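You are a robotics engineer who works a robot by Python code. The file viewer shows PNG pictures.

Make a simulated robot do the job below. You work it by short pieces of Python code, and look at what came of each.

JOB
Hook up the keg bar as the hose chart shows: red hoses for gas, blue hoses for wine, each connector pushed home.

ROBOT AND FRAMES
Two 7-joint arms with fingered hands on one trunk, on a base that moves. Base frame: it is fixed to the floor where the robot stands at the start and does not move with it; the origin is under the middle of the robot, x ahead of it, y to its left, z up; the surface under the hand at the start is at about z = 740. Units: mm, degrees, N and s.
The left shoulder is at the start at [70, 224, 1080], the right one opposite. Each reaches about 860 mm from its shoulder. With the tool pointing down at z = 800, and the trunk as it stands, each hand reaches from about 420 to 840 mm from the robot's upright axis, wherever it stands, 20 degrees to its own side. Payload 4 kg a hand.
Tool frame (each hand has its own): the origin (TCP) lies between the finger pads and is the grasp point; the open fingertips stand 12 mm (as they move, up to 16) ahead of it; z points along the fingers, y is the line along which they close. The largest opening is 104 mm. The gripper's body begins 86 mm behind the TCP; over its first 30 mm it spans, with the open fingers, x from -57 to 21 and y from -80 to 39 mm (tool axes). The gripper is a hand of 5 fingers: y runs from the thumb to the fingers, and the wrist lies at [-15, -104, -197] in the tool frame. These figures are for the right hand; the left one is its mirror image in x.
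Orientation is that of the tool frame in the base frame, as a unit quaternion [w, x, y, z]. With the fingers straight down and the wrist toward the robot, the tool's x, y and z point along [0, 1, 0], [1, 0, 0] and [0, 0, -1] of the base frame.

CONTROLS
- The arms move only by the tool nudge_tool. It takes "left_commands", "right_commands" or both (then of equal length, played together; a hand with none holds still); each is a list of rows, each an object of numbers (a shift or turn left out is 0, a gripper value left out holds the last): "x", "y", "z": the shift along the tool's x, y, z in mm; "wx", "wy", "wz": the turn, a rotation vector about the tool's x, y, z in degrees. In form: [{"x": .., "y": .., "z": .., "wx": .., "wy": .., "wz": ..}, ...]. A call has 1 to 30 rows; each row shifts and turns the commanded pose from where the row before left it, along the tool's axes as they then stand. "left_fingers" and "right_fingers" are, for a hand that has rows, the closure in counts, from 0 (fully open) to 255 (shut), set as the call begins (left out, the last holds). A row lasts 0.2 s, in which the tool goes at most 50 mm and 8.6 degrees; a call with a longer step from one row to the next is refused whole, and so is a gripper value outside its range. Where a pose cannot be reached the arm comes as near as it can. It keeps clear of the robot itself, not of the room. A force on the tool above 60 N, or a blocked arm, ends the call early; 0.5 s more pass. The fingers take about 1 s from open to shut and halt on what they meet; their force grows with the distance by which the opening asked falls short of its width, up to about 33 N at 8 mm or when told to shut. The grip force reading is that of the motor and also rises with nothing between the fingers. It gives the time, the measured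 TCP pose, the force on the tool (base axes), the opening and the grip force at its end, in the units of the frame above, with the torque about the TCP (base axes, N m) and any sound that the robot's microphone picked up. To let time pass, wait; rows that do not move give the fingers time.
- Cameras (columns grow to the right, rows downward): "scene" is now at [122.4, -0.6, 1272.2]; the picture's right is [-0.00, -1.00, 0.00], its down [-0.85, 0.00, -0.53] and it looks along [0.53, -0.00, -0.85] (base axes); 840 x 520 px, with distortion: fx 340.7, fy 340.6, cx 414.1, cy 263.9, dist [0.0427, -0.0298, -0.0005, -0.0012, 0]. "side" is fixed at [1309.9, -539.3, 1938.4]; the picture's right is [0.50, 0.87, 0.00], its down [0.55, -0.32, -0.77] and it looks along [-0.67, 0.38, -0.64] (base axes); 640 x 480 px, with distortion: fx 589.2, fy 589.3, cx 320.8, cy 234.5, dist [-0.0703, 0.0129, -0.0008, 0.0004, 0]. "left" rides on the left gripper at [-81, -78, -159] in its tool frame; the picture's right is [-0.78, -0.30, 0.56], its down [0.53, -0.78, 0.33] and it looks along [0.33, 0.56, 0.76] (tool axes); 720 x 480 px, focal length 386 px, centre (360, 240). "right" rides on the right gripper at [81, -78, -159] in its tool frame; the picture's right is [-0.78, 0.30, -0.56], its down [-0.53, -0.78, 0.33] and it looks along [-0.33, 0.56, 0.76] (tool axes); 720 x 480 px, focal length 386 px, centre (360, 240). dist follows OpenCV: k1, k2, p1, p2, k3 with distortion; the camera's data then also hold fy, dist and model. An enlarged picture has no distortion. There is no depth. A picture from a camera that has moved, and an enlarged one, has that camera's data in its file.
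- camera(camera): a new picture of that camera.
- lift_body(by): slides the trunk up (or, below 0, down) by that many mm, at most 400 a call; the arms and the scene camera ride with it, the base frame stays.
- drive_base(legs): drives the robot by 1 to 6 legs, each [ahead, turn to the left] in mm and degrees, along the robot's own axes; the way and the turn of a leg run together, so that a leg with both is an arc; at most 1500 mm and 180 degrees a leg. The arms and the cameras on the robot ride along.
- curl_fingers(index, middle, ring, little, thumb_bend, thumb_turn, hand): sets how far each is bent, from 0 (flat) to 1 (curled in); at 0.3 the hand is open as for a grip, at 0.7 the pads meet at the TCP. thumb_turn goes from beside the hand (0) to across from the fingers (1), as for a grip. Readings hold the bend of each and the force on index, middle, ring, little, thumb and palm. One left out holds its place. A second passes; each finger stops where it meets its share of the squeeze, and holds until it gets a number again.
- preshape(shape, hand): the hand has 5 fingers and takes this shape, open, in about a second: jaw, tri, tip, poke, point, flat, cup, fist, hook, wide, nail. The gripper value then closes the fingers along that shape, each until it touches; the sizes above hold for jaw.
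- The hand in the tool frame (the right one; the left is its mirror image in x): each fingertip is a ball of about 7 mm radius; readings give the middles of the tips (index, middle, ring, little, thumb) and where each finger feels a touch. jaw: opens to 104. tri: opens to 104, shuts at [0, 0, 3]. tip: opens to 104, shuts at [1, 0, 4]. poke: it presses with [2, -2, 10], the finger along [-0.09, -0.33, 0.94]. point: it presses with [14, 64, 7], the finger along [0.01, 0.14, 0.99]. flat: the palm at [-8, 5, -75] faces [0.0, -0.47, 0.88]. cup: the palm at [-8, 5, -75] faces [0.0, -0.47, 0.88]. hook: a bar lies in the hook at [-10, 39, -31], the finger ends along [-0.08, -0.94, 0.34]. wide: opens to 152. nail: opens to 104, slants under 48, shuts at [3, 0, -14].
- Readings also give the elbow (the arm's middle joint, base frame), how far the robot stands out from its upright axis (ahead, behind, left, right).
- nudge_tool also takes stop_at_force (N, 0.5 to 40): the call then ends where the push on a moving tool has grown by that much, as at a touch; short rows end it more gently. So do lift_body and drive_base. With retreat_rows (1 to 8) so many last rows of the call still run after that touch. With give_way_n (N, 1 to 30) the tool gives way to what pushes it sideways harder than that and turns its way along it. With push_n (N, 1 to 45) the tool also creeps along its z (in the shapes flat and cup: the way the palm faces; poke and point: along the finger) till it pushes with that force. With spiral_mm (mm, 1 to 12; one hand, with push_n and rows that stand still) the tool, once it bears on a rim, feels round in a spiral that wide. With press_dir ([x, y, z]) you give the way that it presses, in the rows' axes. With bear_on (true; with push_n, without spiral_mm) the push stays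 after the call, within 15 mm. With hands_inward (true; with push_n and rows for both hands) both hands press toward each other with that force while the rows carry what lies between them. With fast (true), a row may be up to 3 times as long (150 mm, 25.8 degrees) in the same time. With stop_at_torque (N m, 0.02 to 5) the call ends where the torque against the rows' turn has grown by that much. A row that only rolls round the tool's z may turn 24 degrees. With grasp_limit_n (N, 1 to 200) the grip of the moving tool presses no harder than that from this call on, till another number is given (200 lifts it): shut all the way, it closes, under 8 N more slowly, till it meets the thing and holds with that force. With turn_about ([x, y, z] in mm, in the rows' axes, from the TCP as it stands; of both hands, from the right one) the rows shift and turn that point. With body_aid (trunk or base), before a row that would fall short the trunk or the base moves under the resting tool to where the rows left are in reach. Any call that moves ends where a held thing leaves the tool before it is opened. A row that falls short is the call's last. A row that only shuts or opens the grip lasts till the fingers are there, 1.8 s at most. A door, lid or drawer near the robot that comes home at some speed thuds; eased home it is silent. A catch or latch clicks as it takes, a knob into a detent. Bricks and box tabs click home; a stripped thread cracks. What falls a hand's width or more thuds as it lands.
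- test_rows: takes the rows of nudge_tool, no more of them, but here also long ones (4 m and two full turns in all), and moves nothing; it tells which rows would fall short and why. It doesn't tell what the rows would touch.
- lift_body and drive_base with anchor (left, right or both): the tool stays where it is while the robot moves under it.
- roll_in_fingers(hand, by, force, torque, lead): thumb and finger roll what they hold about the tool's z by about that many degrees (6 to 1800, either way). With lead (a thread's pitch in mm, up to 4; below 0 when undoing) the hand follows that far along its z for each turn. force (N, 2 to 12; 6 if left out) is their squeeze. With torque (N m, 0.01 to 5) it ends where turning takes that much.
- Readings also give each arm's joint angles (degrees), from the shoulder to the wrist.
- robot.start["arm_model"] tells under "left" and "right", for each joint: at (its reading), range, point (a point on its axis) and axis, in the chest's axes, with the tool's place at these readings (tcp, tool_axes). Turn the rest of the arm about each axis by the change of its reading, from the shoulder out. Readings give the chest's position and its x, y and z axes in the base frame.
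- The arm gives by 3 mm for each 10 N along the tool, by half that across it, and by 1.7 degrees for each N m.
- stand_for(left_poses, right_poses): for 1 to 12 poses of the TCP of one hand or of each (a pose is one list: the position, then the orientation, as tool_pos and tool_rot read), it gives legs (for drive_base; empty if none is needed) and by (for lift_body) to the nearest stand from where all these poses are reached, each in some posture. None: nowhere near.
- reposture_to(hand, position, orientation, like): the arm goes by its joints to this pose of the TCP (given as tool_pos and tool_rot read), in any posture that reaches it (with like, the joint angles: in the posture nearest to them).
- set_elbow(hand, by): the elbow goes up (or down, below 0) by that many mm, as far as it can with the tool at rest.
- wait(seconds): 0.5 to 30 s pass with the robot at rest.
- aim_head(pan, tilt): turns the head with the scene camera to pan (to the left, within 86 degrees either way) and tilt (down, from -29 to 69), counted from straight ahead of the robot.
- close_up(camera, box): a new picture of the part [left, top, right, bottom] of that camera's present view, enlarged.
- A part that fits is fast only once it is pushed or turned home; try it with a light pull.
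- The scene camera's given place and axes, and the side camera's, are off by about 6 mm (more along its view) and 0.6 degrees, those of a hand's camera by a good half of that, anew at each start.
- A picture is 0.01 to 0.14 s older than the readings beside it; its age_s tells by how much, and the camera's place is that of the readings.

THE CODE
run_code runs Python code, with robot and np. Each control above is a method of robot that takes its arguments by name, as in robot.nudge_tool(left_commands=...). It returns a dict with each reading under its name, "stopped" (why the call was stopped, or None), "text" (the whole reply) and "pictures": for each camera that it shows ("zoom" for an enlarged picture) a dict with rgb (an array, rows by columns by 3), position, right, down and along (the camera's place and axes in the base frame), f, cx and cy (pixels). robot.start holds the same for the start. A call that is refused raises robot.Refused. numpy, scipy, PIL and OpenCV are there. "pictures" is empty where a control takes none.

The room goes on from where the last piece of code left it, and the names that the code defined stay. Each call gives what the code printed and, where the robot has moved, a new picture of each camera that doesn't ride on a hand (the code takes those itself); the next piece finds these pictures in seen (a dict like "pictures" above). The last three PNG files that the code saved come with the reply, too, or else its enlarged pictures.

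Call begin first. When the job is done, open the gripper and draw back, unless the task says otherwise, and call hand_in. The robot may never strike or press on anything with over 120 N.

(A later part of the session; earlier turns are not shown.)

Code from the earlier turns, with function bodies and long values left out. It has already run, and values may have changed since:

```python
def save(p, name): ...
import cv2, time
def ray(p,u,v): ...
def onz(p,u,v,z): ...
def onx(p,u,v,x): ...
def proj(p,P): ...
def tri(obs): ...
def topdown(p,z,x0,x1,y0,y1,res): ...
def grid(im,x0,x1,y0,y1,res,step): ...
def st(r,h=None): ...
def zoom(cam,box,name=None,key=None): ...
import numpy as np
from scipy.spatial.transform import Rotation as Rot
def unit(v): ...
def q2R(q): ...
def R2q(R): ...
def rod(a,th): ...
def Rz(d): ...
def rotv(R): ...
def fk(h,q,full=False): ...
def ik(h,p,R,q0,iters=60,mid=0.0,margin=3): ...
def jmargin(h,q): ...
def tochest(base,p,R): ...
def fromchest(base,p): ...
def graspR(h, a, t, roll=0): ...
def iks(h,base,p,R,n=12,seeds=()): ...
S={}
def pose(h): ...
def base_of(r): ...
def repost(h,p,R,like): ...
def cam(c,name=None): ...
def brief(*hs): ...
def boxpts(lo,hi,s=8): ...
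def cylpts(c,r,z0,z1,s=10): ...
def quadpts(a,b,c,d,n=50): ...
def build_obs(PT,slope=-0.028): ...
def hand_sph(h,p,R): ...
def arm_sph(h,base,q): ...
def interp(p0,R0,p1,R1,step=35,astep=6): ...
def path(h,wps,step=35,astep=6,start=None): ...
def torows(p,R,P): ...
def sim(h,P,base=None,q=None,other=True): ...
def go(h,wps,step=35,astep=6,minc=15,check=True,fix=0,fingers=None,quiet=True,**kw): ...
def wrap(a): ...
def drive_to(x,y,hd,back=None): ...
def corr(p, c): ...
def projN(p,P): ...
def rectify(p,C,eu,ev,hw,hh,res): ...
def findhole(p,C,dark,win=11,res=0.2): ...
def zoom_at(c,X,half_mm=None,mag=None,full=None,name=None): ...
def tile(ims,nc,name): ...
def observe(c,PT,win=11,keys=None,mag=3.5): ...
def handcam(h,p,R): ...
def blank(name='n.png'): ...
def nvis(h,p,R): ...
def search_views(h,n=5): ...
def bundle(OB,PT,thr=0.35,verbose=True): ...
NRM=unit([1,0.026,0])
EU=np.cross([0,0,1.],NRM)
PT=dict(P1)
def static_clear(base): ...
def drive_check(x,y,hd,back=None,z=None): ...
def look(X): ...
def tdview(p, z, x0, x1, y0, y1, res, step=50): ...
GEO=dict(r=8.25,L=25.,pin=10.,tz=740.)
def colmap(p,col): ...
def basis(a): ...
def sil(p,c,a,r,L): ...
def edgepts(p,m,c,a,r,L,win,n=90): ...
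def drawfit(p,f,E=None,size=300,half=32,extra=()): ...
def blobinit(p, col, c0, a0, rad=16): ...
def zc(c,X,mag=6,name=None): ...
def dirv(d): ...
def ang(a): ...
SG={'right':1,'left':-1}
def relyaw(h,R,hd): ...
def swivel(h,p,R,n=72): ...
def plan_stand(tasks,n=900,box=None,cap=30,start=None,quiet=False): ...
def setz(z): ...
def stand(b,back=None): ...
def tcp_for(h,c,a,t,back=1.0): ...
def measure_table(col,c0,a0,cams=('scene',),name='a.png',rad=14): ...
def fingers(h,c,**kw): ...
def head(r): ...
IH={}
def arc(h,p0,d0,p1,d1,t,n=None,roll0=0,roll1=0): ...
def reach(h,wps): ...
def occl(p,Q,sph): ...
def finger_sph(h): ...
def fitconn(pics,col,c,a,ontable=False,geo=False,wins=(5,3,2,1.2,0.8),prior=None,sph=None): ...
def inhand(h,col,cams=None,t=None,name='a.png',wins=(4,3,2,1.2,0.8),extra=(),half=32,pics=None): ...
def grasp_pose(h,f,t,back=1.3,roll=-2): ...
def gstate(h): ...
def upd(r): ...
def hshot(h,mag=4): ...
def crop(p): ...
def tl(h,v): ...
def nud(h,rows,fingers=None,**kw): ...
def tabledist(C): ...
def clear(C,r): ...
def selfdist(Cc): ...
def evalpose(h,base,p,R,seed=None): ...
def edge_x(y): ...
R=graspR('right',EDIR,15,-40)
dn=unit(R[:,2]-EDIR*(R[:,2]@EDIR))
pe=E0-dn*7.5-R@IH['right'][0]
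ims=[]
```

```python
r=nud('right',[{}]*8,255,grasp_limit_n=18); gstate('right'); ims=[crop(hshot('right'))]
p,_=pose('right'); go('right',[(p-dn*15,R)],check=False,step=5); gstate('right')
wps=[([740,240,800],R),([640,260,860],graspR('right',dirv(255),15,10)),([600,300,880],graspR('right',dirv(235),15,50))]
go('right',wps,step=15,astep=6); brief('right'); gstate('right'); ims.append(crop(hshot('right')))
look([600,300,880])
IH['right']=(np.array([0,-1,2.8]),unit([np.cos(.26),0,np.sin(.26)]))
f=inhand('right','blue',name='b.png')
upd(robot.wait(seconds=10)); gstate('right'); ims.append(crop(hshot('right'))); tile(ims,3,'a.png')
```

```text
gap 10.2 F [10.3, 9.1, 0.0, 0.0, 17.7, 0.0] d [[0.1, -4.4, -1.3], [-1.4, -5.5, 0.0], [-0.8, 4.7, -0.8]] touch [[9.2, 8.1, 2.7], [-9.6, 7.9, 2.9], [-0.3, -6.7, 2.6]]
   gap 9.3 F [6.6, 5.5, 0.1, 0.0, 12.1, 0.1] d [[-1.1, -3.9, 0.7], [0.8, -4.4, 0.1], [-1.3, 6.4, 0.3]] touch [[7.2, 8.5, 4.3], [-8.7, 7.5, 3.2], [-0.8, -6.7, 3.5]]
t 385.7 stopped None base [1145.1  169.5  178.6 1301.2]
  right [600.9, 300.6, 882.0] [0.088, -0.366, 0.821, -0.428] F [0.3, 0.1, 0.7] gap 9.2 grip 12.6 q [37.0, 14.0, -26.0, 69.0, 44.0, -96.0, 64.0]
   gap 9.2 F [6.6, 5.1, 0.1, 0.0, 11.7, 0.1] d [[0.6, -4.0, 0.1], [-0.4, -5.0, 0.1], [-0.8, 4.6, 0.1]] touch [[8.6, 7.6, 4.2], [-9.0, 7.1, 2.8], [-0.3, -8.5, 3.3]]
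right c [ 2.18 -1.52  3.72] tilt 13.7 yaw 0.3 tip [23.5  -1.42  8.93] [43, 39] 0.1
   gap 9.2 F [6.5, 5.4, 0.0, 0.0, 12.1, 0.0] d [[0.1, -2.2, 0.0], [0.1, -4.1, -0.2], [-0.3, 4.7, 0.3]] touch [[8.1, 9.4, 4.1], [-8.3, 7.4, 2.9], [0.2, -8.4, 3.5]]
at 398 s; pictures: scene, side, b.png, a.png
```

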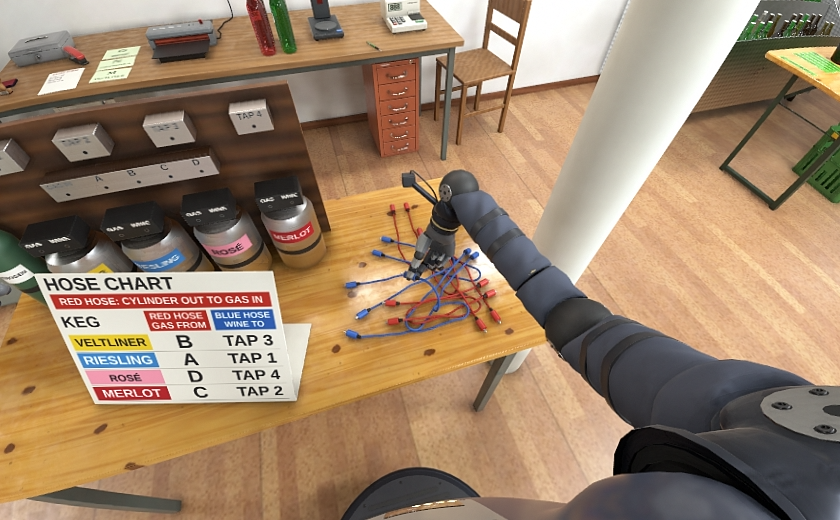

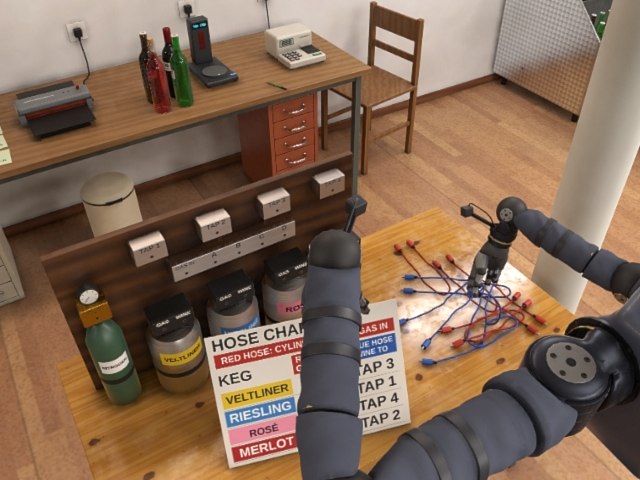

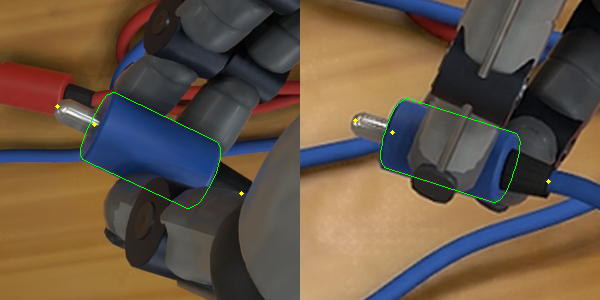

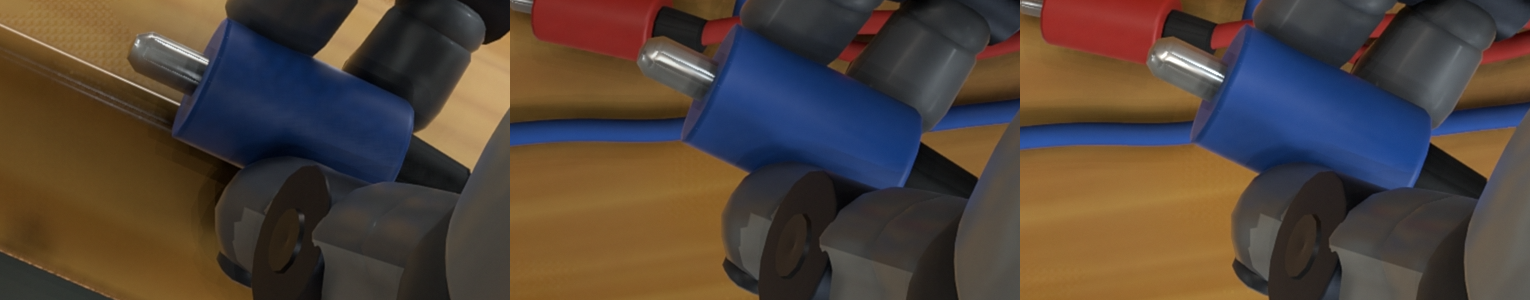

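```python
src=r'''
def genR(h,a,u,t):
    a=unit(a); u=np.array(u,float); dn=unit(u-a*(u@a)); t=np.radians(t); z=a*np.sin(t)+dn*np.cos(t); x=(a*np.cos(t)-dn*np.sin(t))*SG[h]
    return np.array([x,np.cross(z,x),z]).T
'''
open('lib7.py','a').write(src); exec(src)
b=(3000,0,0,1440)
for P in ([500,0,1000],[500,100,1000],[430,50,950],[550,0,1100]):
    print('left',P,' '.join('%d:%d'%(az,evalpose('left',b,np.array(P)+[3000,0,0],genR('left',[0,0,-1],dirv(az),16))[0]) for az in range(-150,91,30)))
print(evalpose('left',b,np.array([3500,50,1000]),genR('left',[0,0,-1],dirv(-30),16)),evalpose('left',b,np.array([3500,50,1000]),genR('left',[0,0,-1],dirv(30),16)))
for P in ([500,50,1560],[550,0,1600]):
    print('right up',P,' '.join('%d:%d'%(az,evalpose('right',b,np.array(P)+[3000,0,0],genR('right',[0,0,1],dirv(az),14))[0]) for az in range(-60,151,30)))
    for el in (0,45):
      for yaw in (45,90,135):
        a=dirv(yaw)*np.cos(np.radians(el))+[0,0,np.sin(np.radians(el))]
        print('   el',el,'yaw',yaw,' '.join('%d:%d'%(ro,evalpose('right',b,np.array(P)+[3000,0,0],graspR('right',a,14,ro))[0]) for ro in range(-120,121,30)))
```

```text
left [500, 0, 1000] -150:-60 -120:-60 -90:-60 -60:13 -30:32 0:41 30:25 60:6 90:-60
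left [500, 100, 1000] -150:-60 -120:-60 -90:-60 -60:10 -30:28 0:42 30:41 60:22 90:4
left [430, 50, 950] -150:-60 -120:-60 -90:1 -60:14 -30:36 0:47 30:32 60:14 90:-4
left [550, 0, 1100] -150:-60 -120:-60 -90:-60 -60:12 -30:28 0:43 30:28 60:9 90:-12
(32.49981124557303, array([  54.18,   41.18, -110.1 ,   87.16, -131.5 ,  -28.94,  106.35])) (33.88244354675483, array([ 28.76,  22.88, -87.97,  94.2 , -51.35, -68.48,  21.43]))
right up [500, 50, 1560] -60:-60 -30:-19 0:-8 30:8 60:17 90:26 120:37 150:26
   el 0 yaw 45 -120:14 -90:1 -60:-4 -30:4 0:11 30:17 60:20 90:19 120:24
   el 0 yaw 90 -120:31 -90:22 -60:18 -30:26 0:26 30:15 60:-60 90:-60 120:-60
   el 0 yaw 135 -120:11 -90:29 -60:28 -30:45 0:30 30:0 60:-60 90:-60 120:-60
   el 45 yaw 45 -120:-8 -90:-9 -60:-10 -30:0 0:14 30:31 60:48 90:36 120:21
   el 45 yaw 90 -120:4 -90:9 -60:13 -30:23 0:38 30:41 60:23 90:-60 120:-60
   el 45 yaw 135 -120:22 -90:21 -60:24 -30:43 0:35 30:-1 60:-60 90:-60 120:-60
right up [550, 0, 1600] -60:-60 -30:-12 0:0 30:20 60:24 90:36 120:37 150:18
   el 0 yaw 45 -120:22 -90:9 -60:4 -30:10 0:14 30:14 60:1 90:0 120:12
   el 0 yaw 90 -120:39 -90:25 -60:28 -30:37 0:28 30:-4 60:-60 90:-60 120:-60
   el 0 yaw 135 -120:11 -90:23 -60:40 -30:48 0:28 30:-60 60:-60 90:-60 120:-60
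   el 45 yaw 45 -120:-2 -90:-2 -60:-2 -30:9 0:24 30:43 60:46 90:32 120:10
   el 45 yaw 90 -120:11 -90:18 -60:22 -30:31 0:51 30:37 60:-60 90:-60 120:-60
   el 45 yaw 135 -120:26 -90:27 -60:34 -30:48 0:24 30:-60 60:-60 90:-60 120:-60
at 398 s; pictures: none, as the robot has not moved
```

```python
r=nud('right',[{}]*5,255,grasp_limit_n=20); gstate('right')
r=upd(robot.drive_base(legs=[[0,-13]],anchor='right')); brief('right')
def updir(yaw,el): return dirv(yaw)*np.cos(np.radians(el))+np.array([0,0,np.sin(np.radians(el))])
hd=base_of(S)[2]
R1=graspR('right',updir(hd+85,30),14,20); R2=graspR('right',updir(hd+90,45),14,10)
go('right',[([620,290,1100],R1)],step=14); gstate('right'); s0=zc('scene',[640,290,900],mag=2)
setz(1435); gstate('right'); brief('right')
look([640,290,1000]); s1=zc('scene',[640,290,950],mag=1.8)
tile([s0['rgb'],s1['rgb']],1,'a.png')
```

```text
gap 9.2 F [6.7, 5.4, 0.1, 0.0, 12.1, 0.1] d [[0.3, -3.2, 0.2], [0.7, -4.3, 0.1], [0.3, 5.4, 0.2]] touch [[8.3, 8.4, 4.3], [-7.7, 7.2, 3.2], [0.8, -7.7, 3.4]]
t 402.6 stopped None base [1144.7  170.2  165.6 1300.9]
  right [600.0, 300.3, 882.0] [0.087, -0.368, 0.822, -0.425] F [0.4, -0.6, 0.9] gap 8.3 grip 14.1 q [48.0, -2.0, -33.0, 49.0, 40.0, -91.0, 57.0]
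   gap 9.8 F [7.5, 5.4, 0.0, 0.1, 12.9, 0.0] d [[0.4, -3.9, 0.9], [0.1, -4.8, -1.3], [-1.0, 4.9, 0.5]] touch [[9.0, 7.3, 3.6], [-9.3, 7.9, 3.0], [-0.5, -8.2, 3.7]]
   gap 9.8 F [7.6, 5.2, 0.1, 0.0, 13.0, 0.0] d [[0.3, -4.6, -0.4], [1.1, -5.2, -1.0], [-0.6, 5.8, 0.3]] touch [[8.9, 6.6, 2.3], [-8.3, 7.5, 3.3], [-0.1, -7.3, 3.5]]
t 408.6 stopped None base [1145.2  170.9  165.6 1435. ]
  right [621.7, 291.4, 1231.7] [-0.201, -0.548, 0.73, -0.355] F [1.5, -1.0, -0.1] gap 9.8 grip 14.1 q [42.0, 17.0, -32.0, 102.0, 54.0, -83.0, 64.0]
at 410 s; pictures: scene, side, a.png
```

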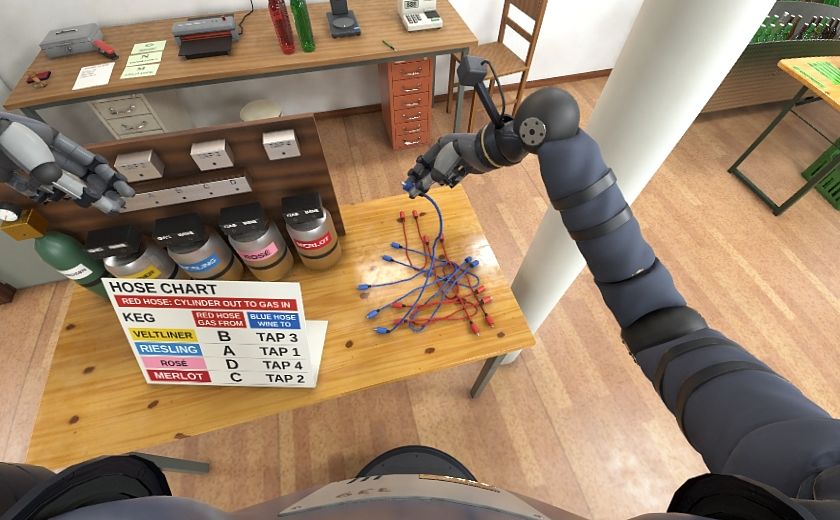

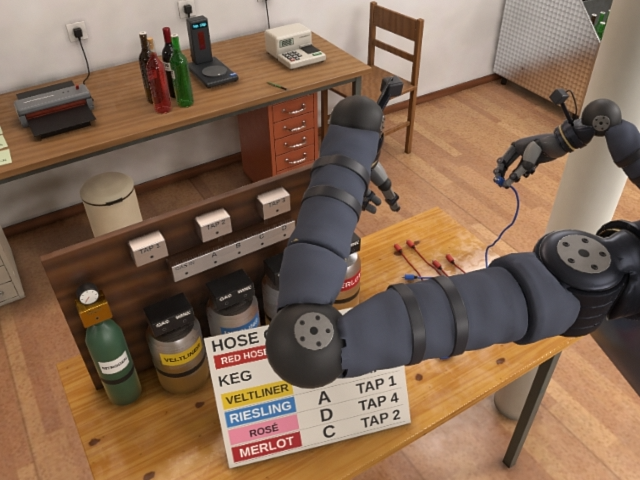

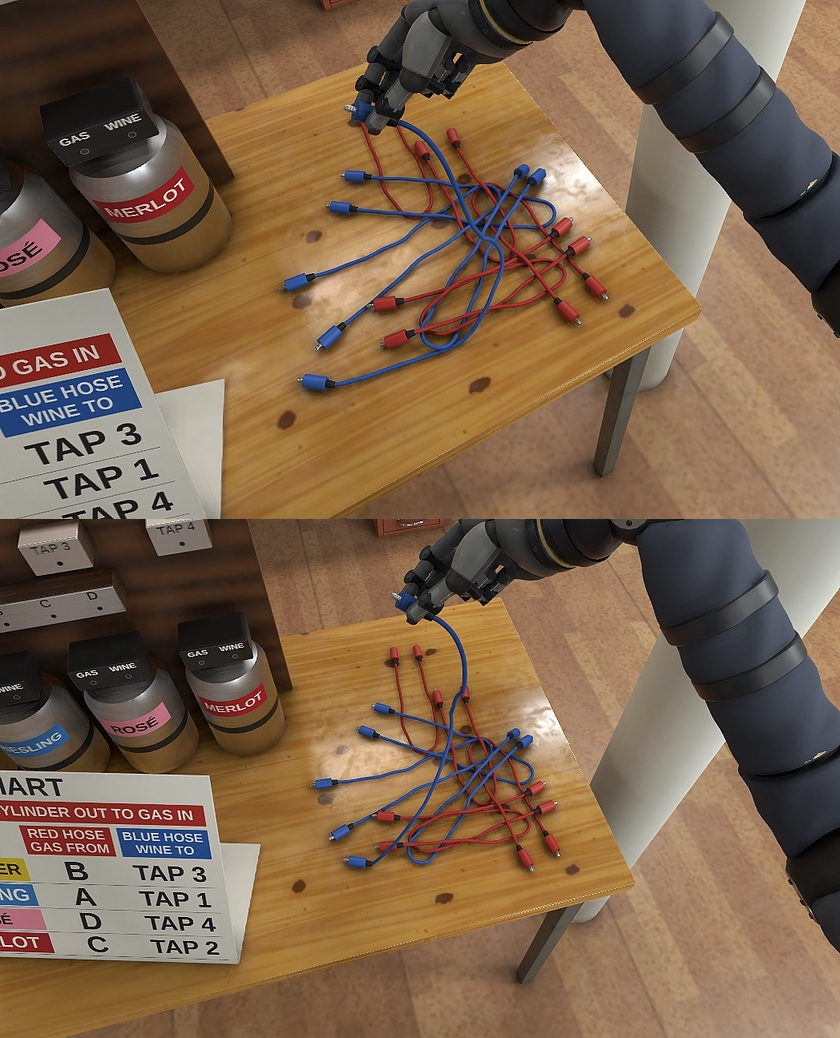

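```python
go('right',[([640,270,1330],R1)],step=10); 
go('right',[([640,270,1570],R2)],step=12); gstate('right'); brief('right')
look([640,300,1050])
ims=[]
for k in range(3):
    t0=S['t']; p=zc('scene',[640,300,1050],mag=2.5); ims.append(np.asarray(p['rgb'])[:,220:620]); upd(robot.wait(seconds=1.3))
tile(ims,3,'a.png'); print(S['t'])
```

```text
gap 9.7 F [7.2, 5.9, 0.1, 0.0, 12.9, 0.0] d [[0.7, -4.6, -0.9], [0.0, -4.4, 0.6], [-1.1, 5.2, 0.0]] touch [[7.8, 7.2, 3.3], [-8.1, 7.1, 3.1], [-0.2, -7.9, 2.6]]
t 417.9 stopped None base [1145.5  170.6  165.6 1437.2]
  right [641.6, 268.9, 1571.6] [-0.335, -0.55, 0.671, -0.366] F [-0.1, -0.2, 0.1] gap 9.7 grip 14.0 q [79.0, 12.0, -24.0, 99.0, 68.0, -94.0, 84.0]
423.4
at 423 s; pictures: scene, side, a.png
```

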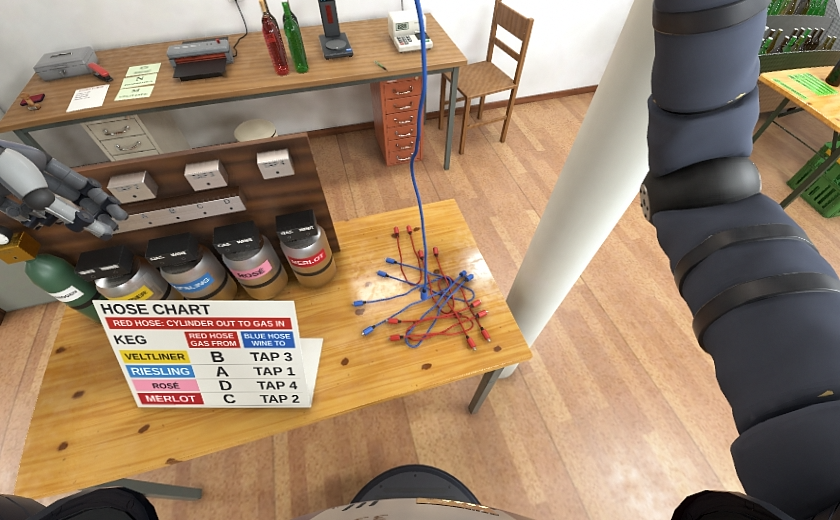

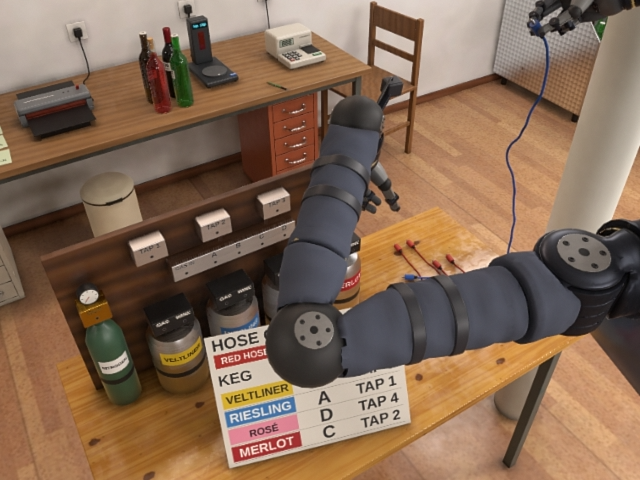

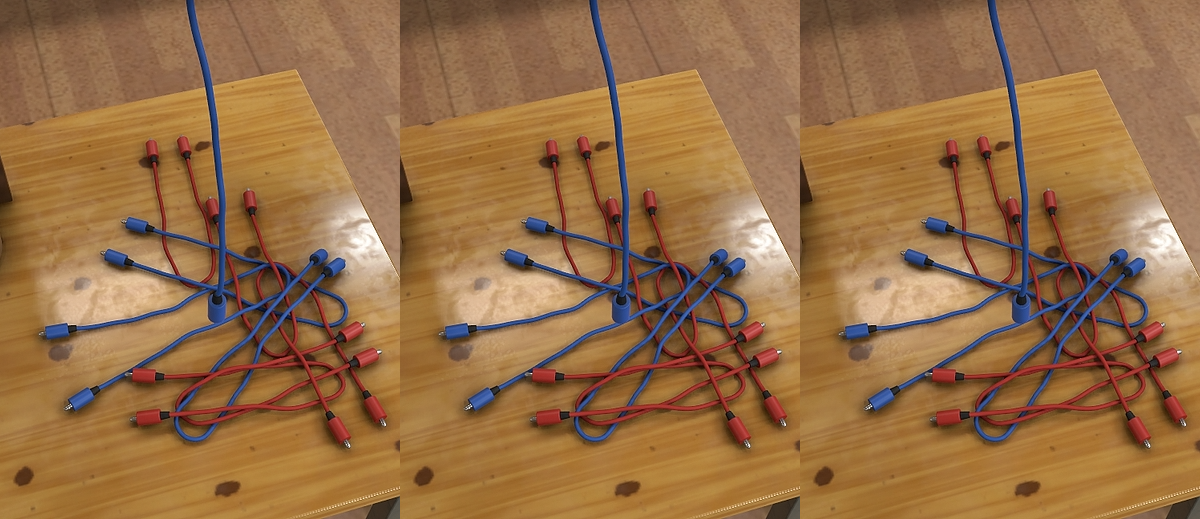

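```python
brief('left')
sc=corr(cam('scene'),'scene'); o,d=ray(sc,424,293); cB=o+d*(1000-o[2])/d[2]; print(cB)
hd=base_of(S)[2]; u=dirv(hd-10)
RL=genR('left',[0,0,-1],u,16); pL=cB-u*90
print(evalpose('left',base_of(S),pL,RL),evalpose('left',base_of(S),cB,RL))
p,R=pose('left'); Rm=graspR('left',dirv(hd-90),16,0)
wps=[([650,120,1150],Rm),(pL,RL)]
print(sim('left',path('left',wps)),reach('left',wps))
```

```text
t 423.4 stopped None base [1145.5  170.8  165.6 1437.3]
  left [684.6, -69.8, 1350.9] [-0.298, 0.785, -0.542, -0.04] F [-0.2, -0.2, -1.1] gap 30.2 grip 0.1 q [95.0, 95.0, -72.0, 124.0, 101.0, -85.0, 74.0]
[ 658.37  314.83 1000.  ]
(41.69182790703124, array([ 33.97,  37.18, -99.38, 104.82, -69.55, -36.69,  32.05])) (39.1102222160244, array([  49.33,   29.58, -107.89,   92.6 ,  -66.49,  -35.76,   45.72]))
{'err': 0.0, 'jm': 10, 'q': array([  4.,  33., -60., 105., -66., -11.,   7.]), 'bar': (271, 17), 'chart': (153, 5), 'pillar': (410, 5), 'table': (212, 24), 'other': (220, 24)} True
at 423 s; pictures: scene, side
```

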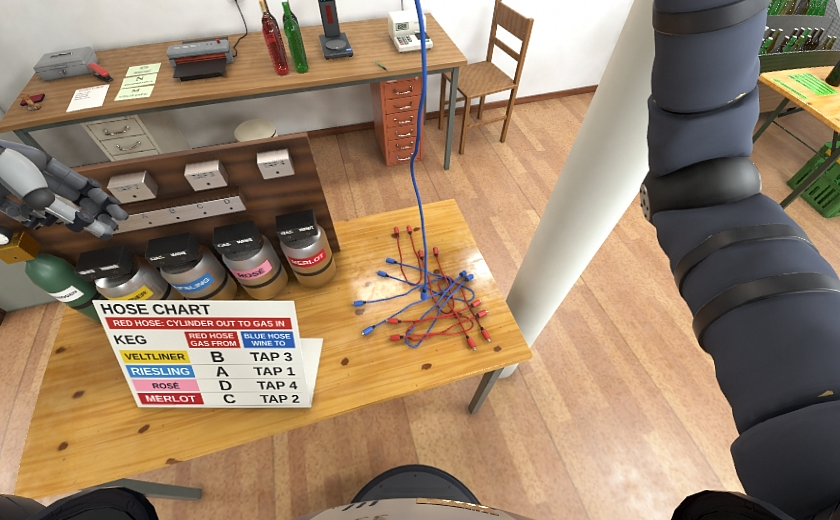

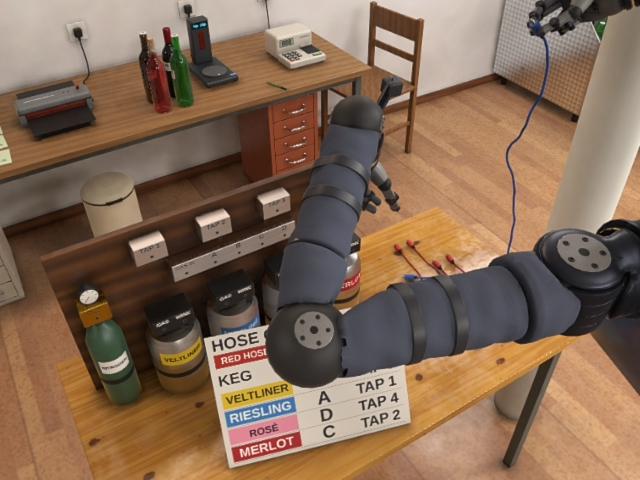

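```python
u=dirv(hd+15); RL=genR('left',[0,0,-1],u,16); pL=cB-u*70+[0,0,5]
wps=[([650,150,1150],graspR('left',dirv(hd-70),16,0)),(pL,RL)]
fingers('left',150)
go('left',wps,quiet=False); brief('left')
ps=zc('scene',cB,mag=4,name='a.png'); pl=zc('left',cB,mag=1.5,name='b.png')
```

```text
sim left {'err': 0.0, 'jm': 7, 'q': array([  7.,  16., -69.,  98., -64., -45.,   4.]), 'bar': (280, 9), 'chart': (165, 5), 'pillar': (362, 9), 'table': (235, 24), 'other': (192, 24)}
t 430.7 stopped None base [1146.   171.   165.6 1433.8]
  left [729.9, 315.4, 1003.8] [-0.602, -0.002, 0.798, -0.005] F [-0.4, -0.8, 0.0] gap 41.8 grip 0.0 q [51.0, 12.0, -123.0, 99.0, -39.0, -83.0, 34.0]
at 431 s; pictures: scene, side, a.png, b.png
```

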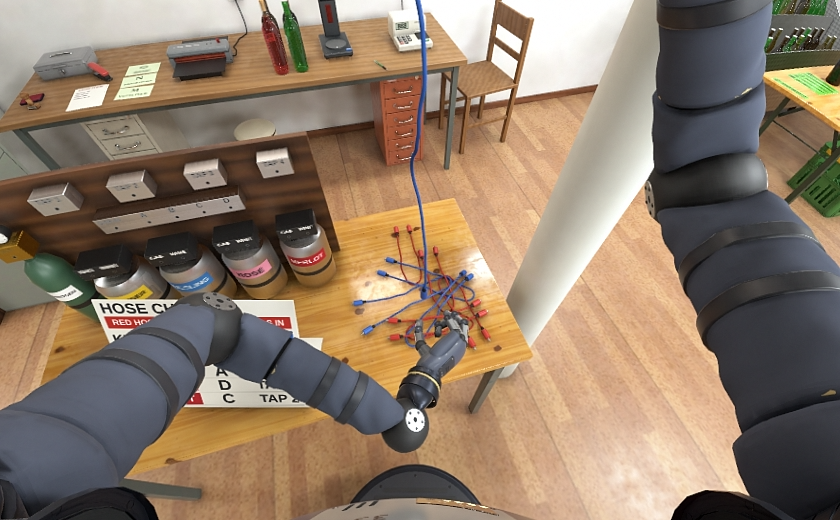

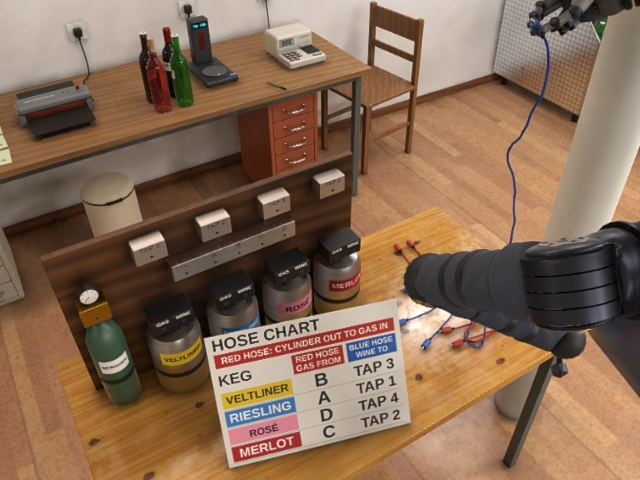

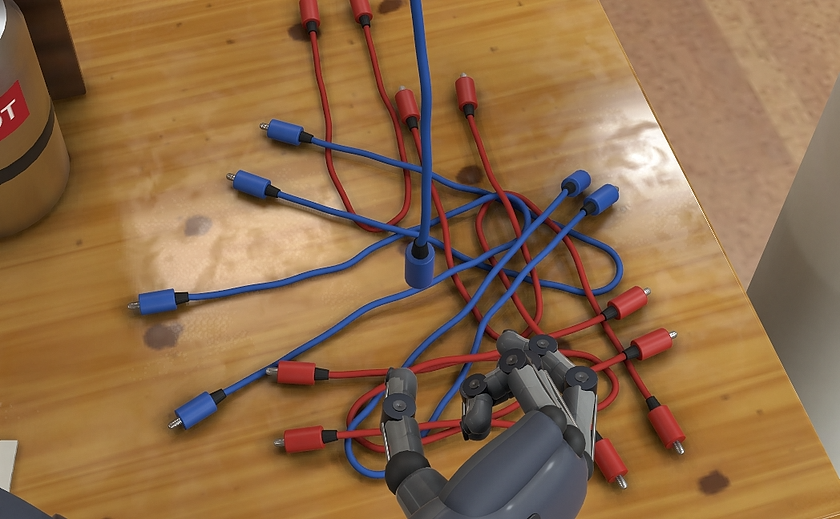

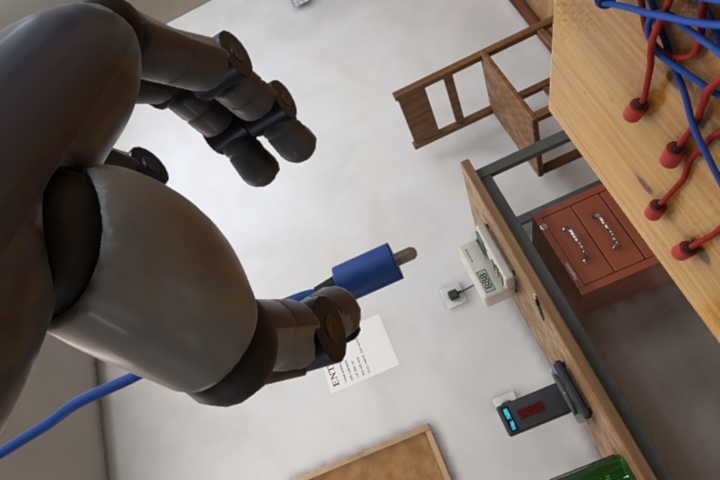

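```python
src=r'''
def blobs(p,col,c):
    k=p['f']/((c-p['position'])@p['along']); m=(colmap(p,col)>0.5).astype(np.uint8); n=int(8*k)|1
    m=cv2.morphologyEx(m,cv2.MORPH_OPEN,cv2.getStructuringElement(cv2.MORPH_ELLIPSE,(n,n))); N,lab,stt,cen=cv2.connectedComponentsWithStats(m)
    return [cen[i] for i in range(1,N) if stt[i,4]>100*k*k]
def find_free(pics,col,c0,a0,rad=70):
    best=None
    for u in blobs(pics[0],col,c0):
        for v in blobs(pics[1],col,c0):
            X,e=tri([(pics[0],*u),(pics[1],*v)]); s=e[0]+0.04*np.linalg.norm(X-c0)
            if np.linalg.norm(X-c0)<rad and (best is None or s<best[0]): best=(s,X,e[0])
    if best is None or best[2]>5: raise Exception('free connector not found %s'%(best,))
    return best[1]
def measure_free(h,col,c0,a0,name='a.png',search=True,cams=None):
    cams=cams or (h,'scene')
    pics=[zc(k,c0,mag=(2 if search else 3) if k==h else (4 if search else 6)) for k in cams]
    c=find_free(pics,col,np.array(c0,float),a0) if search else c0
    f=fitconn(pics,col,c,a0,sph=finger_sph(h)); print('free',f['c'],f['a'],f['n'],f['rms'])
    f['ims']=[drawfit(p,f,half=40) for p in pics]
    if name: tile(f['ims'],len(pics),name)
    return f
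def air_pose(h,f,u,t,cz=2.6,cx=1.6):
    R=genR(h,f['a'],u,t); return f['c']-R@[SG[h]*cx,-0.8,cz],R
'''
open('lib7.py','a').write(src); exec(src)
f=measure_free('left','blue',cB,[0,0,-1],name=None); ims=f['ims']
p,R=air_pose('left',f,u,17)
go('left',[(p-u*35,R),(p,R)],step=12,fix=2); brief('left')
f=measure_free('left','blue',f['c'],f['a'],name=None,search=False); tile(ims+f['ims'],4,'a.png')
p2,R2_=air_pose('left',f,u,17); print(p2-pose('left')[0], np.degrees(rotv(pose('left')[1].T@R2_)))
```

```text
free [660.87 313.38 997.98] [ 0.14 -0.06 -0.99] [63, 42] 0.16
t 433.4 stopped None base [1145.4  171.1  165.6 1436. ]
  left [661.1, 314.2, 1001.2] [-0.537, 0.008, 0.843, -0.028] F [-0.7, 0.5, -0.4] gap 41.8 grip 0.1 q [58.0, 16.0, -118.0, 97.0, -26.0, -68.0, 35.0]
free [661.04 313.21 997.94] [ 0.05 -0.05 -1.  ] [84, 14] 0.14
[ 1.82 -0.05 -0.91] [-0.51  4.91 -0.18]
at 433 s; pictures: scene, side, a.png
```

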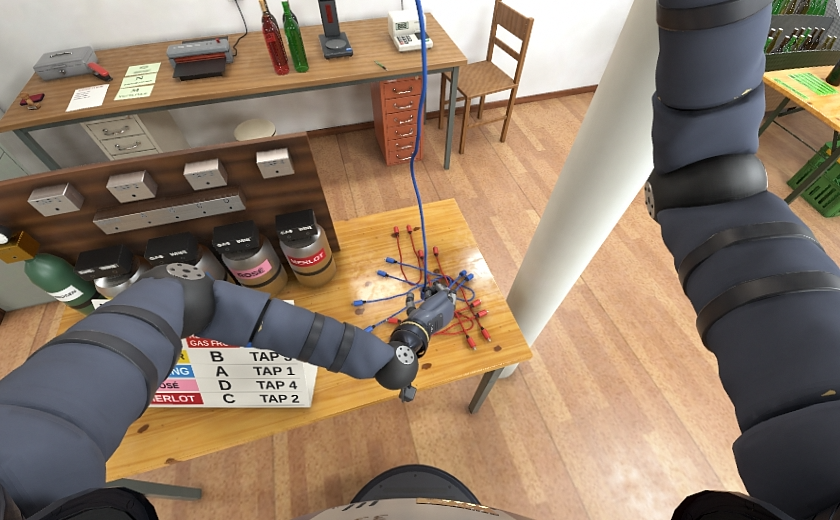

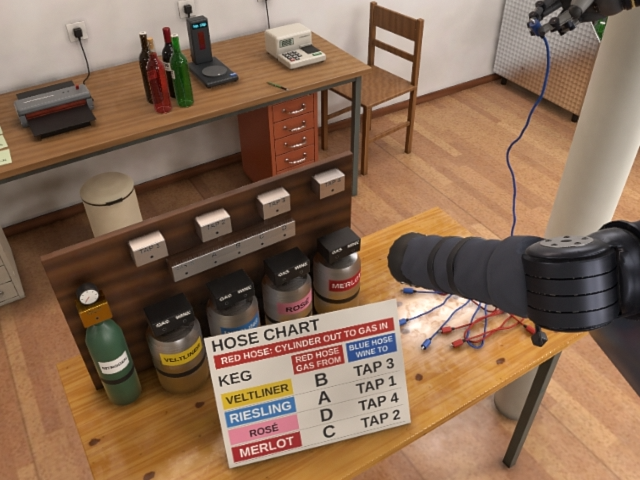

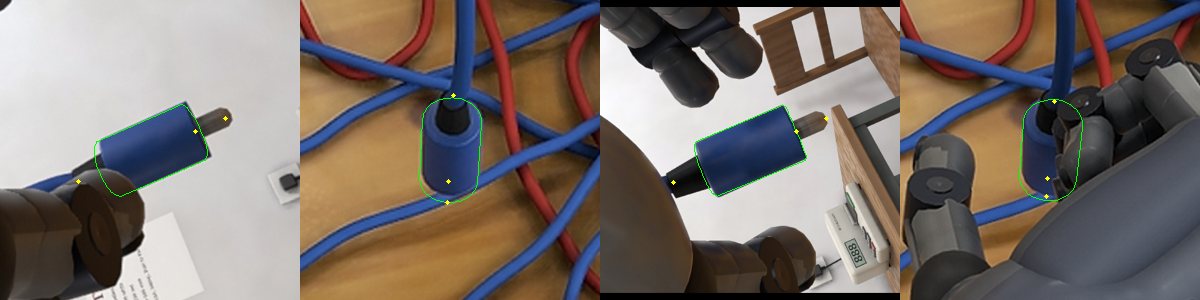

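```python
go('left',[(p2-R2_[:,2]*-0.5,R2_)],step=12,fix=1)
ims=[crop(hshot('left'))]
r=nud('left',[{}]*12,255,grasp_limit_n=18); brief('left'); gstate('left'); ims.append(crop(hshot('left'))); tile(ims,2,'a.png')
f=inhand('left','blue',t=17,name='b.png'); gstate('right')
```

```text
t 438.7 stopped None base [1145.5  171.2  165.6 1436. ]
  left [661.9, 313.4, 1000.1] [-0.576, 0.012, 0.817, -0.024] F [0.6, 0.0, 0.0] gap 12.4 grip 18.1 q [56.0, 16.0, -119.0, 95.0, -32.0, -70.0, 35.0]
   gap 12.4 F [8.2, 7.9, 0.0, 0.0, 15.4, 0.0] d [[0.3, -4.0, 0.9], [-1.0, -2.9, -1.2], [-1.5, 5.2, -1.6]] touch [[-7.8, 10.0, 4.7], [7.3, 9.9, 1.8], [-1.0, -4.3, 0.7]]
left c [0.09 3.73 6.3 ] tilt 21.1 yaw -2.9 tip [-20.36   2.64  14.21] [32, 5] 0.12
   gap 9.9 F [6.6, 6.2, 0.0, 0.1, 12.6, 0.0] d [[0.1, -4.4, 0.7], [0.3, -4.5, 0.3], [0.5, 5.1, 0.4]] touch [[8.2, 7.9, 3.8], [-7.8, 7.0, 2.8], [0.6, -8.2, 3.3]]
at 439 s; pictures: scene, side, a.png, b.png
```

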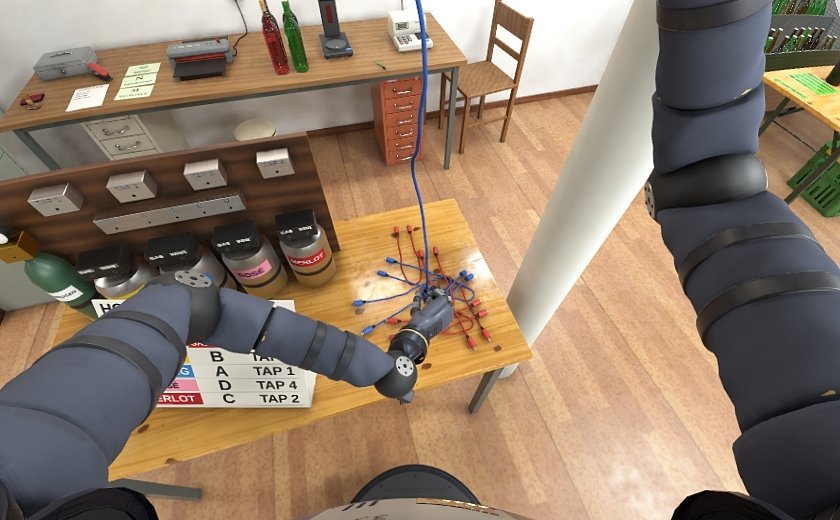

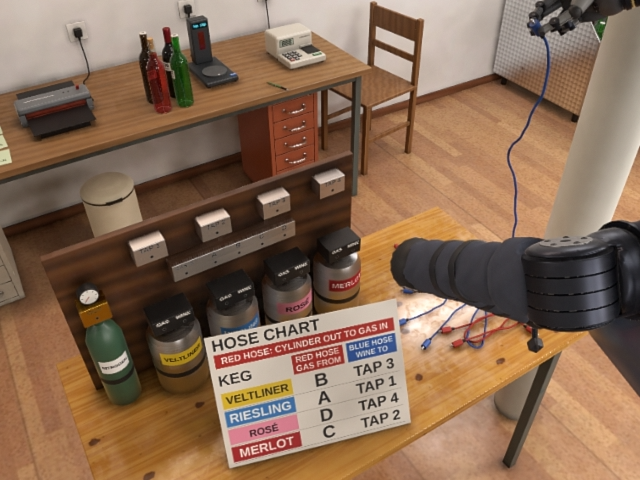

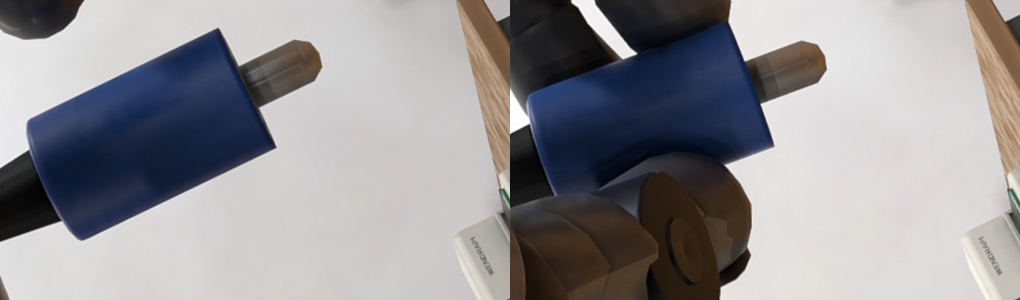

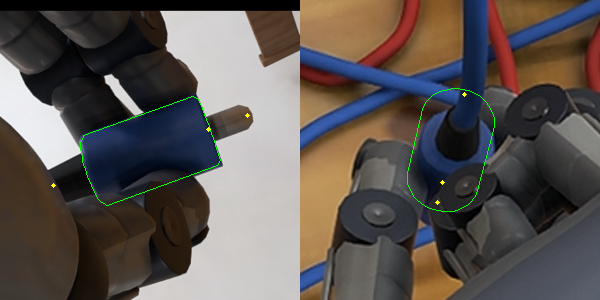

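```python
src=r'''
def go2(WL,WR,step=22,astep=6,minc=15,maxd=None,**kw):
    PL,PR=[],[]; sl,sr=pose('left'),pose('right')
    for wl,wr in zip(WL,WR):
        wl=wl or sl; wr=wr or sr; wl=(np.array(wl[0],float),wl[1]); wr=(np.array(wr[0],float),wr[1])
        n=max(len(interp(*sl,*wl,step,astep)),len(interp(*sr,*wr,step,astep)))
        for P,s,w in ((PL,sl,wl),(PR,sr,wr)):
            rv=rotv(s[1].T@w[1]); P+=[(s[0]+(w[0]-s[0])*k/n,s[1]@Rot.from_rotvec(rv*k/n).as_matrix()) for k in range(1,n+1)]
        sl,sr=wl,wr
    s1,s2=sim('left',PL,other=False),sim('right',PR,other=False); dm=999; dx=0
    for l,r in zip(PL,PR):
        a,b=hand_sph('left',*l); c,d=hand_sph('right',*r); dm=min(dm,(np.linalg.norm(a[:,None]-c[None],axis=2)-b[:,None]-d[None]).min()); dx=max(dx,np.linalg.norm(l[0]-r[0]))
    bad=dm<minc or any(s['err']>4 or min(s[k][0] for k in('bar','chart','pillar','table'))<minc for s in(s1,s2)) or (maxd and dx>maxd)
    if bad: print(s1,s2,dm,dx); raise Exception('path not clear')
    rl,rr=torows(*pose('left'),PL),torows(*pose('right'),PR)
    for i in range(0,len(rl),30):
        r=upd(robot.nudge_tool(left_commands=rl[i:i+30],right_commands=rr[i:i+30],**kw))
        if r['stopped']: print('STOPPED',r['stopped']); return r
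    for h,P in(('left',PL),('right',PR)):
        p,R=pose(h); e=np.linalg.norm(P[-1][0]-p); ea=np.degrees(np.linalg.norm(rotv(R.T@P[-1][1])))
        if e>6 or ea>3: print('OFF',h,round(e,1),round(ea,1),head(r))
    return r
def carry(h,base=None,ahead=520,lat=150,dz=-130,yaw=45,roll=40):
    b=base or base_of(S); sg=SG[h]
    return fromchest(b,[ahead,-sg*lat,dz]),graspR(h,dirv(b[2]+sg*yaw),15,sg*roll)
'''
open('lib7.py','a').write(src); exec(src)
b=base_of(S); hd=b[2]
WL=[None,([640,220,1130],graspR('left',dirv(hd-70),16,0)),carry('left')]
WR=[([620,380,1380],graspR('right',updir(hd+75,30),14,25)),([630,420,1340],graspR('right',updir(hd+60,15),14,35)),carry('right')]
go2(WL,WR,minc=30); brief('left','right'); gstate('left'); gstate('right')
look(fromchest(b,[520,0,-130]))
fl=inhand('left','blue',t=17,name=None); fr=inhand('right','blue',name=None); tile(fl['ims']+fr['ims'],4,'a.png')
```

```text
t 447.9 stopped None base [1146.1  171.   165.6 1432.9]
  left [604.4, 154.7, 1305.5] [-0.355, 0.831, -0.424, 0.063] F [0.2, -0.1, -0.8] gap 11.9 grip 17.9 q [70.0, 40.0, -47.0, 100.0, 79.0, -109.0, 107.0]
  right [678.6, 445.3, 1302.8] [-0.028, -0.202, 0.909, -0.363] F [0.0, 0.7, 0.4] gap 10.1 grip 14.1 q [77.0, 43.0, -58.0, 100.0, 85.0, -102.0, 108.0]
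   gap 11.9 F [8.2, 7.4, 0.0, 0.0, 15.1, 0.0] d [[0.2, -3.5, 0.5], [0.8, -3.9, -1.5], [-1.4, 4.6, -0.6]] touch [[-8.7, 10.6, 3.5], [8.5, 9.1, 2.2], [-0.9, -4.9, 1.7]]
   gap 10.1 F [6.4, 7.1, 0.0, 0.1, 13.3, 0.0] d [[0.4, -3.8, 0.2], [-0.3, -4.8, 1.2], [0.2, 4.5, 0.1]] touch [[8.5, 8.5, 3.3], [-8.4, 6.7, 3.7], [0.3, -8.1, 3.1]]
left c [-1.65  1.81  2.11] tilt 25.7 yaw -3.9 tip [-21.39   0.32  11.61] [61, 30] 0.11
right c [ 1.59 -0.37  3.13] tilt 13.8 yaw 1.4 tip [22.9   0.17  8.35] [44, 33] 0.11
at 451 s; pictures: scene, side, a.png
```

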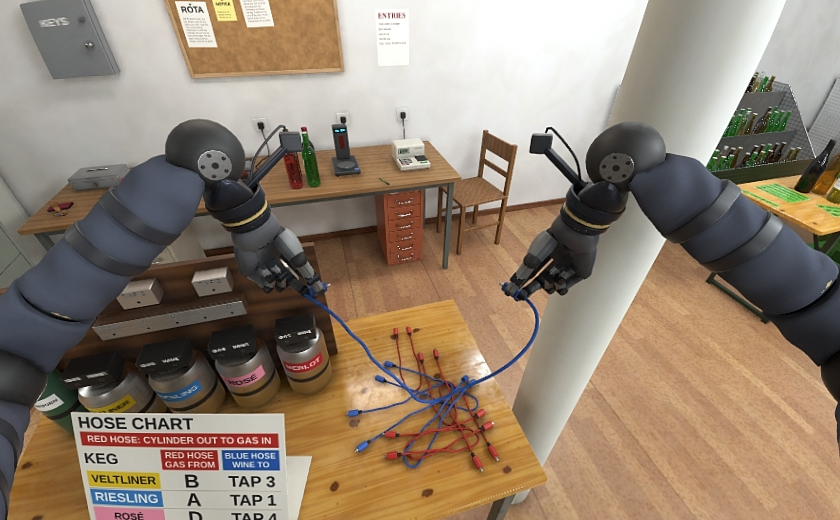

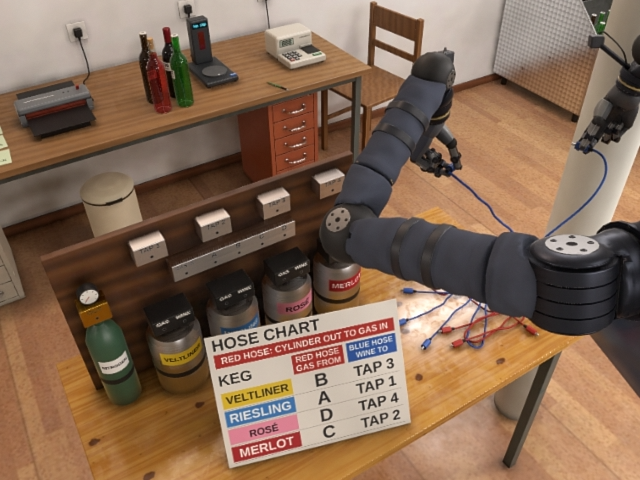

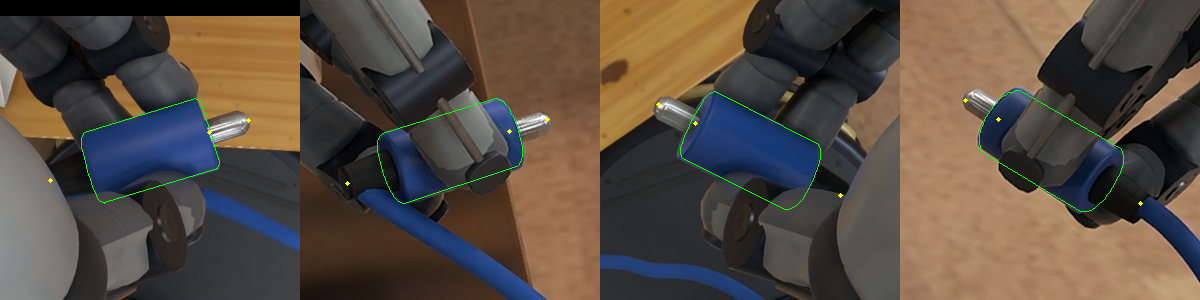

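```python
src=r'''
AX=-NRM
def holdR(h,a,roll,ih=None):
    ci,ai=ih or IH[h]; t=np.degrees(np.arctan2(ai[2],SG[h]*ai[0])); R=graspR(h,a,t,SG[h]*roll)
    w=R@ai; k=np.cross(w,unit(a)); s=np.linalg.norm(k)
    return rod(k/s,np.arcsin(s))@R if s>1e-9 else R
def tip_in(h,ih=None):
    ci,ai=ih or IH[h]; return ci+ai*(GEO['L']/2+GEO['pin'])
def port_pose(h,k,d,roll,off=(0,0)):
    # d: distance of the pin's tip in front of the port face
    R=holdR(h,AX,roll); return PT[k]+NRM*d+EU*off[0]+np.array([0,0,off[1]])-R@tip_in(h),R
def hclear(h,p,R,skip=(0,4,5,6,7)):
    C,r=hand_sph(h,p,R); m=np.ones(len(r),bool); m[list(skip)]=False; idx=np.arange(len(r))[m]
    return {k:(v[0],int(idx[v[1]])) for k,v in clear(C[m],r[m]).items() if k in('bar','chart','plugs')}
'''
open('lib7.py','a').write(src); exec(src)
for h,k in (('right','T4'),('left','RoW')):
    for roll in (20,35,50): print(h,k,roll,hclear(h,*port_pose(h,k,-8.7,roll)),hclear(h,*port_pose(h,k,20,roll)))
IBOX=((980,1200),(-480,200),(150,210),(1200,1440))
tasks=[('right',*port_pose('right','T4',-8,40)),('right',*port_pose('right','T4',60,40)),('left',*port_pose('left','RoW',-8,40)),('left',*port_pose('left','RoW',40,40))]
bI,s=plan_stand(tasks,n=2000,box=IBOX,cap=26)
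```

```text
right T4 20 {'bar': (12, 1), 'chart': (248, 12)} {'bar': (35, 8), 'chart': (224, 12)}
right T4 35 {'bar': (12, 1), 'chart': (244, 12)} {'bar': (37, 8), 'chart': (220, 12)}
right T4 50 {'bar': (12, 1), 'chart': (240, 12)} {'bar': (37, 8), 'chart': (216, 12)}
left RoW 20 {'bar': (11, 1), 'chart': (78, 17)} {'bar': (40, 1), 'chart': (51, 17)}
left RoW 35 {'bar': (12, 1), 'chart': (74, 19)} {'bar': (40, 1), 'chart': (47, 19)}
left RoW 50 {'bar': (13, 1), 'chart': (68, 19)} {'bar': (41, 1), 'chart': (41, 19)}
here -60 stand [1044.   54.  185. 1440.] 23.6 [(25, [83, 14, -99, 55, 83, -67, 145]), (24, [58, 18, -59, 78, 48, -91, 148]), (24, [47, 13, -61, 60, 34, -68, 148]), (25, [34, 14, -47, 74, 22, -76, 145])]
at 451 s; pictures: none, as the robot has not moved
```

```python
stand((1040,40,184,1420)); gstate('left'); gstate('right')
pr,Rr=port_pose('right','T4',25,40)
WL=[([520,-190,1230],graspR('left',dirv(181.5-25),20,-40)),None]
WR=[(pr+[70,40,60],Rr),(pr,Rr)]
go2(WL,WR,minc=20,maxd=450); go('right',[(pr,Rr)],fix=1,minc=10); brief('left','right')
look(PT['T4'])
f=inhand('right','blue',cams=('right','scene','left'),name='a.png',extra=[PT['T4']],half=55)
```

```text
drive clear [(166, False), (131, True)] end 193
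base [1035.6, 42.1, -176.3]
   gap 11.9 F [8.3, 7.1, 0.0, 0.0, 15.1, 0.1] d [[0.0, -4.4, 0.9], [0.3, -4.2, -1.6], [-2.0, 4.6, -1.0]] touch [[-8.9, 9.7, 3.9], [8.0, 8.8, 2.1], [-1.5, -4.9, 1.3]]
   gap 10.1 F [6.2, 6.7, 0.0, 0.0, 12.7, 0.1] d [[0.3, -4.4, -0.2], [0.3, -4.8, 0.7], [-0.2, 4.8, -0.1]] touch [[8.4, 7.9, 2.9], [-7.8, 6.7, 3.2], [-0.1, -7.8, 2.9]]
t 463.0 stopped None base [1035.3   40.  -176.1 1419.8]
  left [520.5, -191.2, 1229.6] [-0.365, 0.917, -0.131, -0.091] F [0.2, 0.2, -0.4] gap 11.9 grip 18.2 q [61.0, 51.0, -49.0, 108.0, 73.0, -96.0, 122.0]
  right [375.6, 52.1, 1115.6] [-0.108, 0.018, 0.933, -0.343] F [-0.2, 0.3, 0.0] gap 9.2 grip 13.6 q [68.0, 18.0, -68.0, 70.0, 58.0, -86.0, 146.0]
right c [1.31 0.97 3.07] tilt 10.3 yaw -1.7 tip [22.89  0.33  7.01] [44, 25, 22] 0.17
at 464 s; pictures: scene, side, a.png
```

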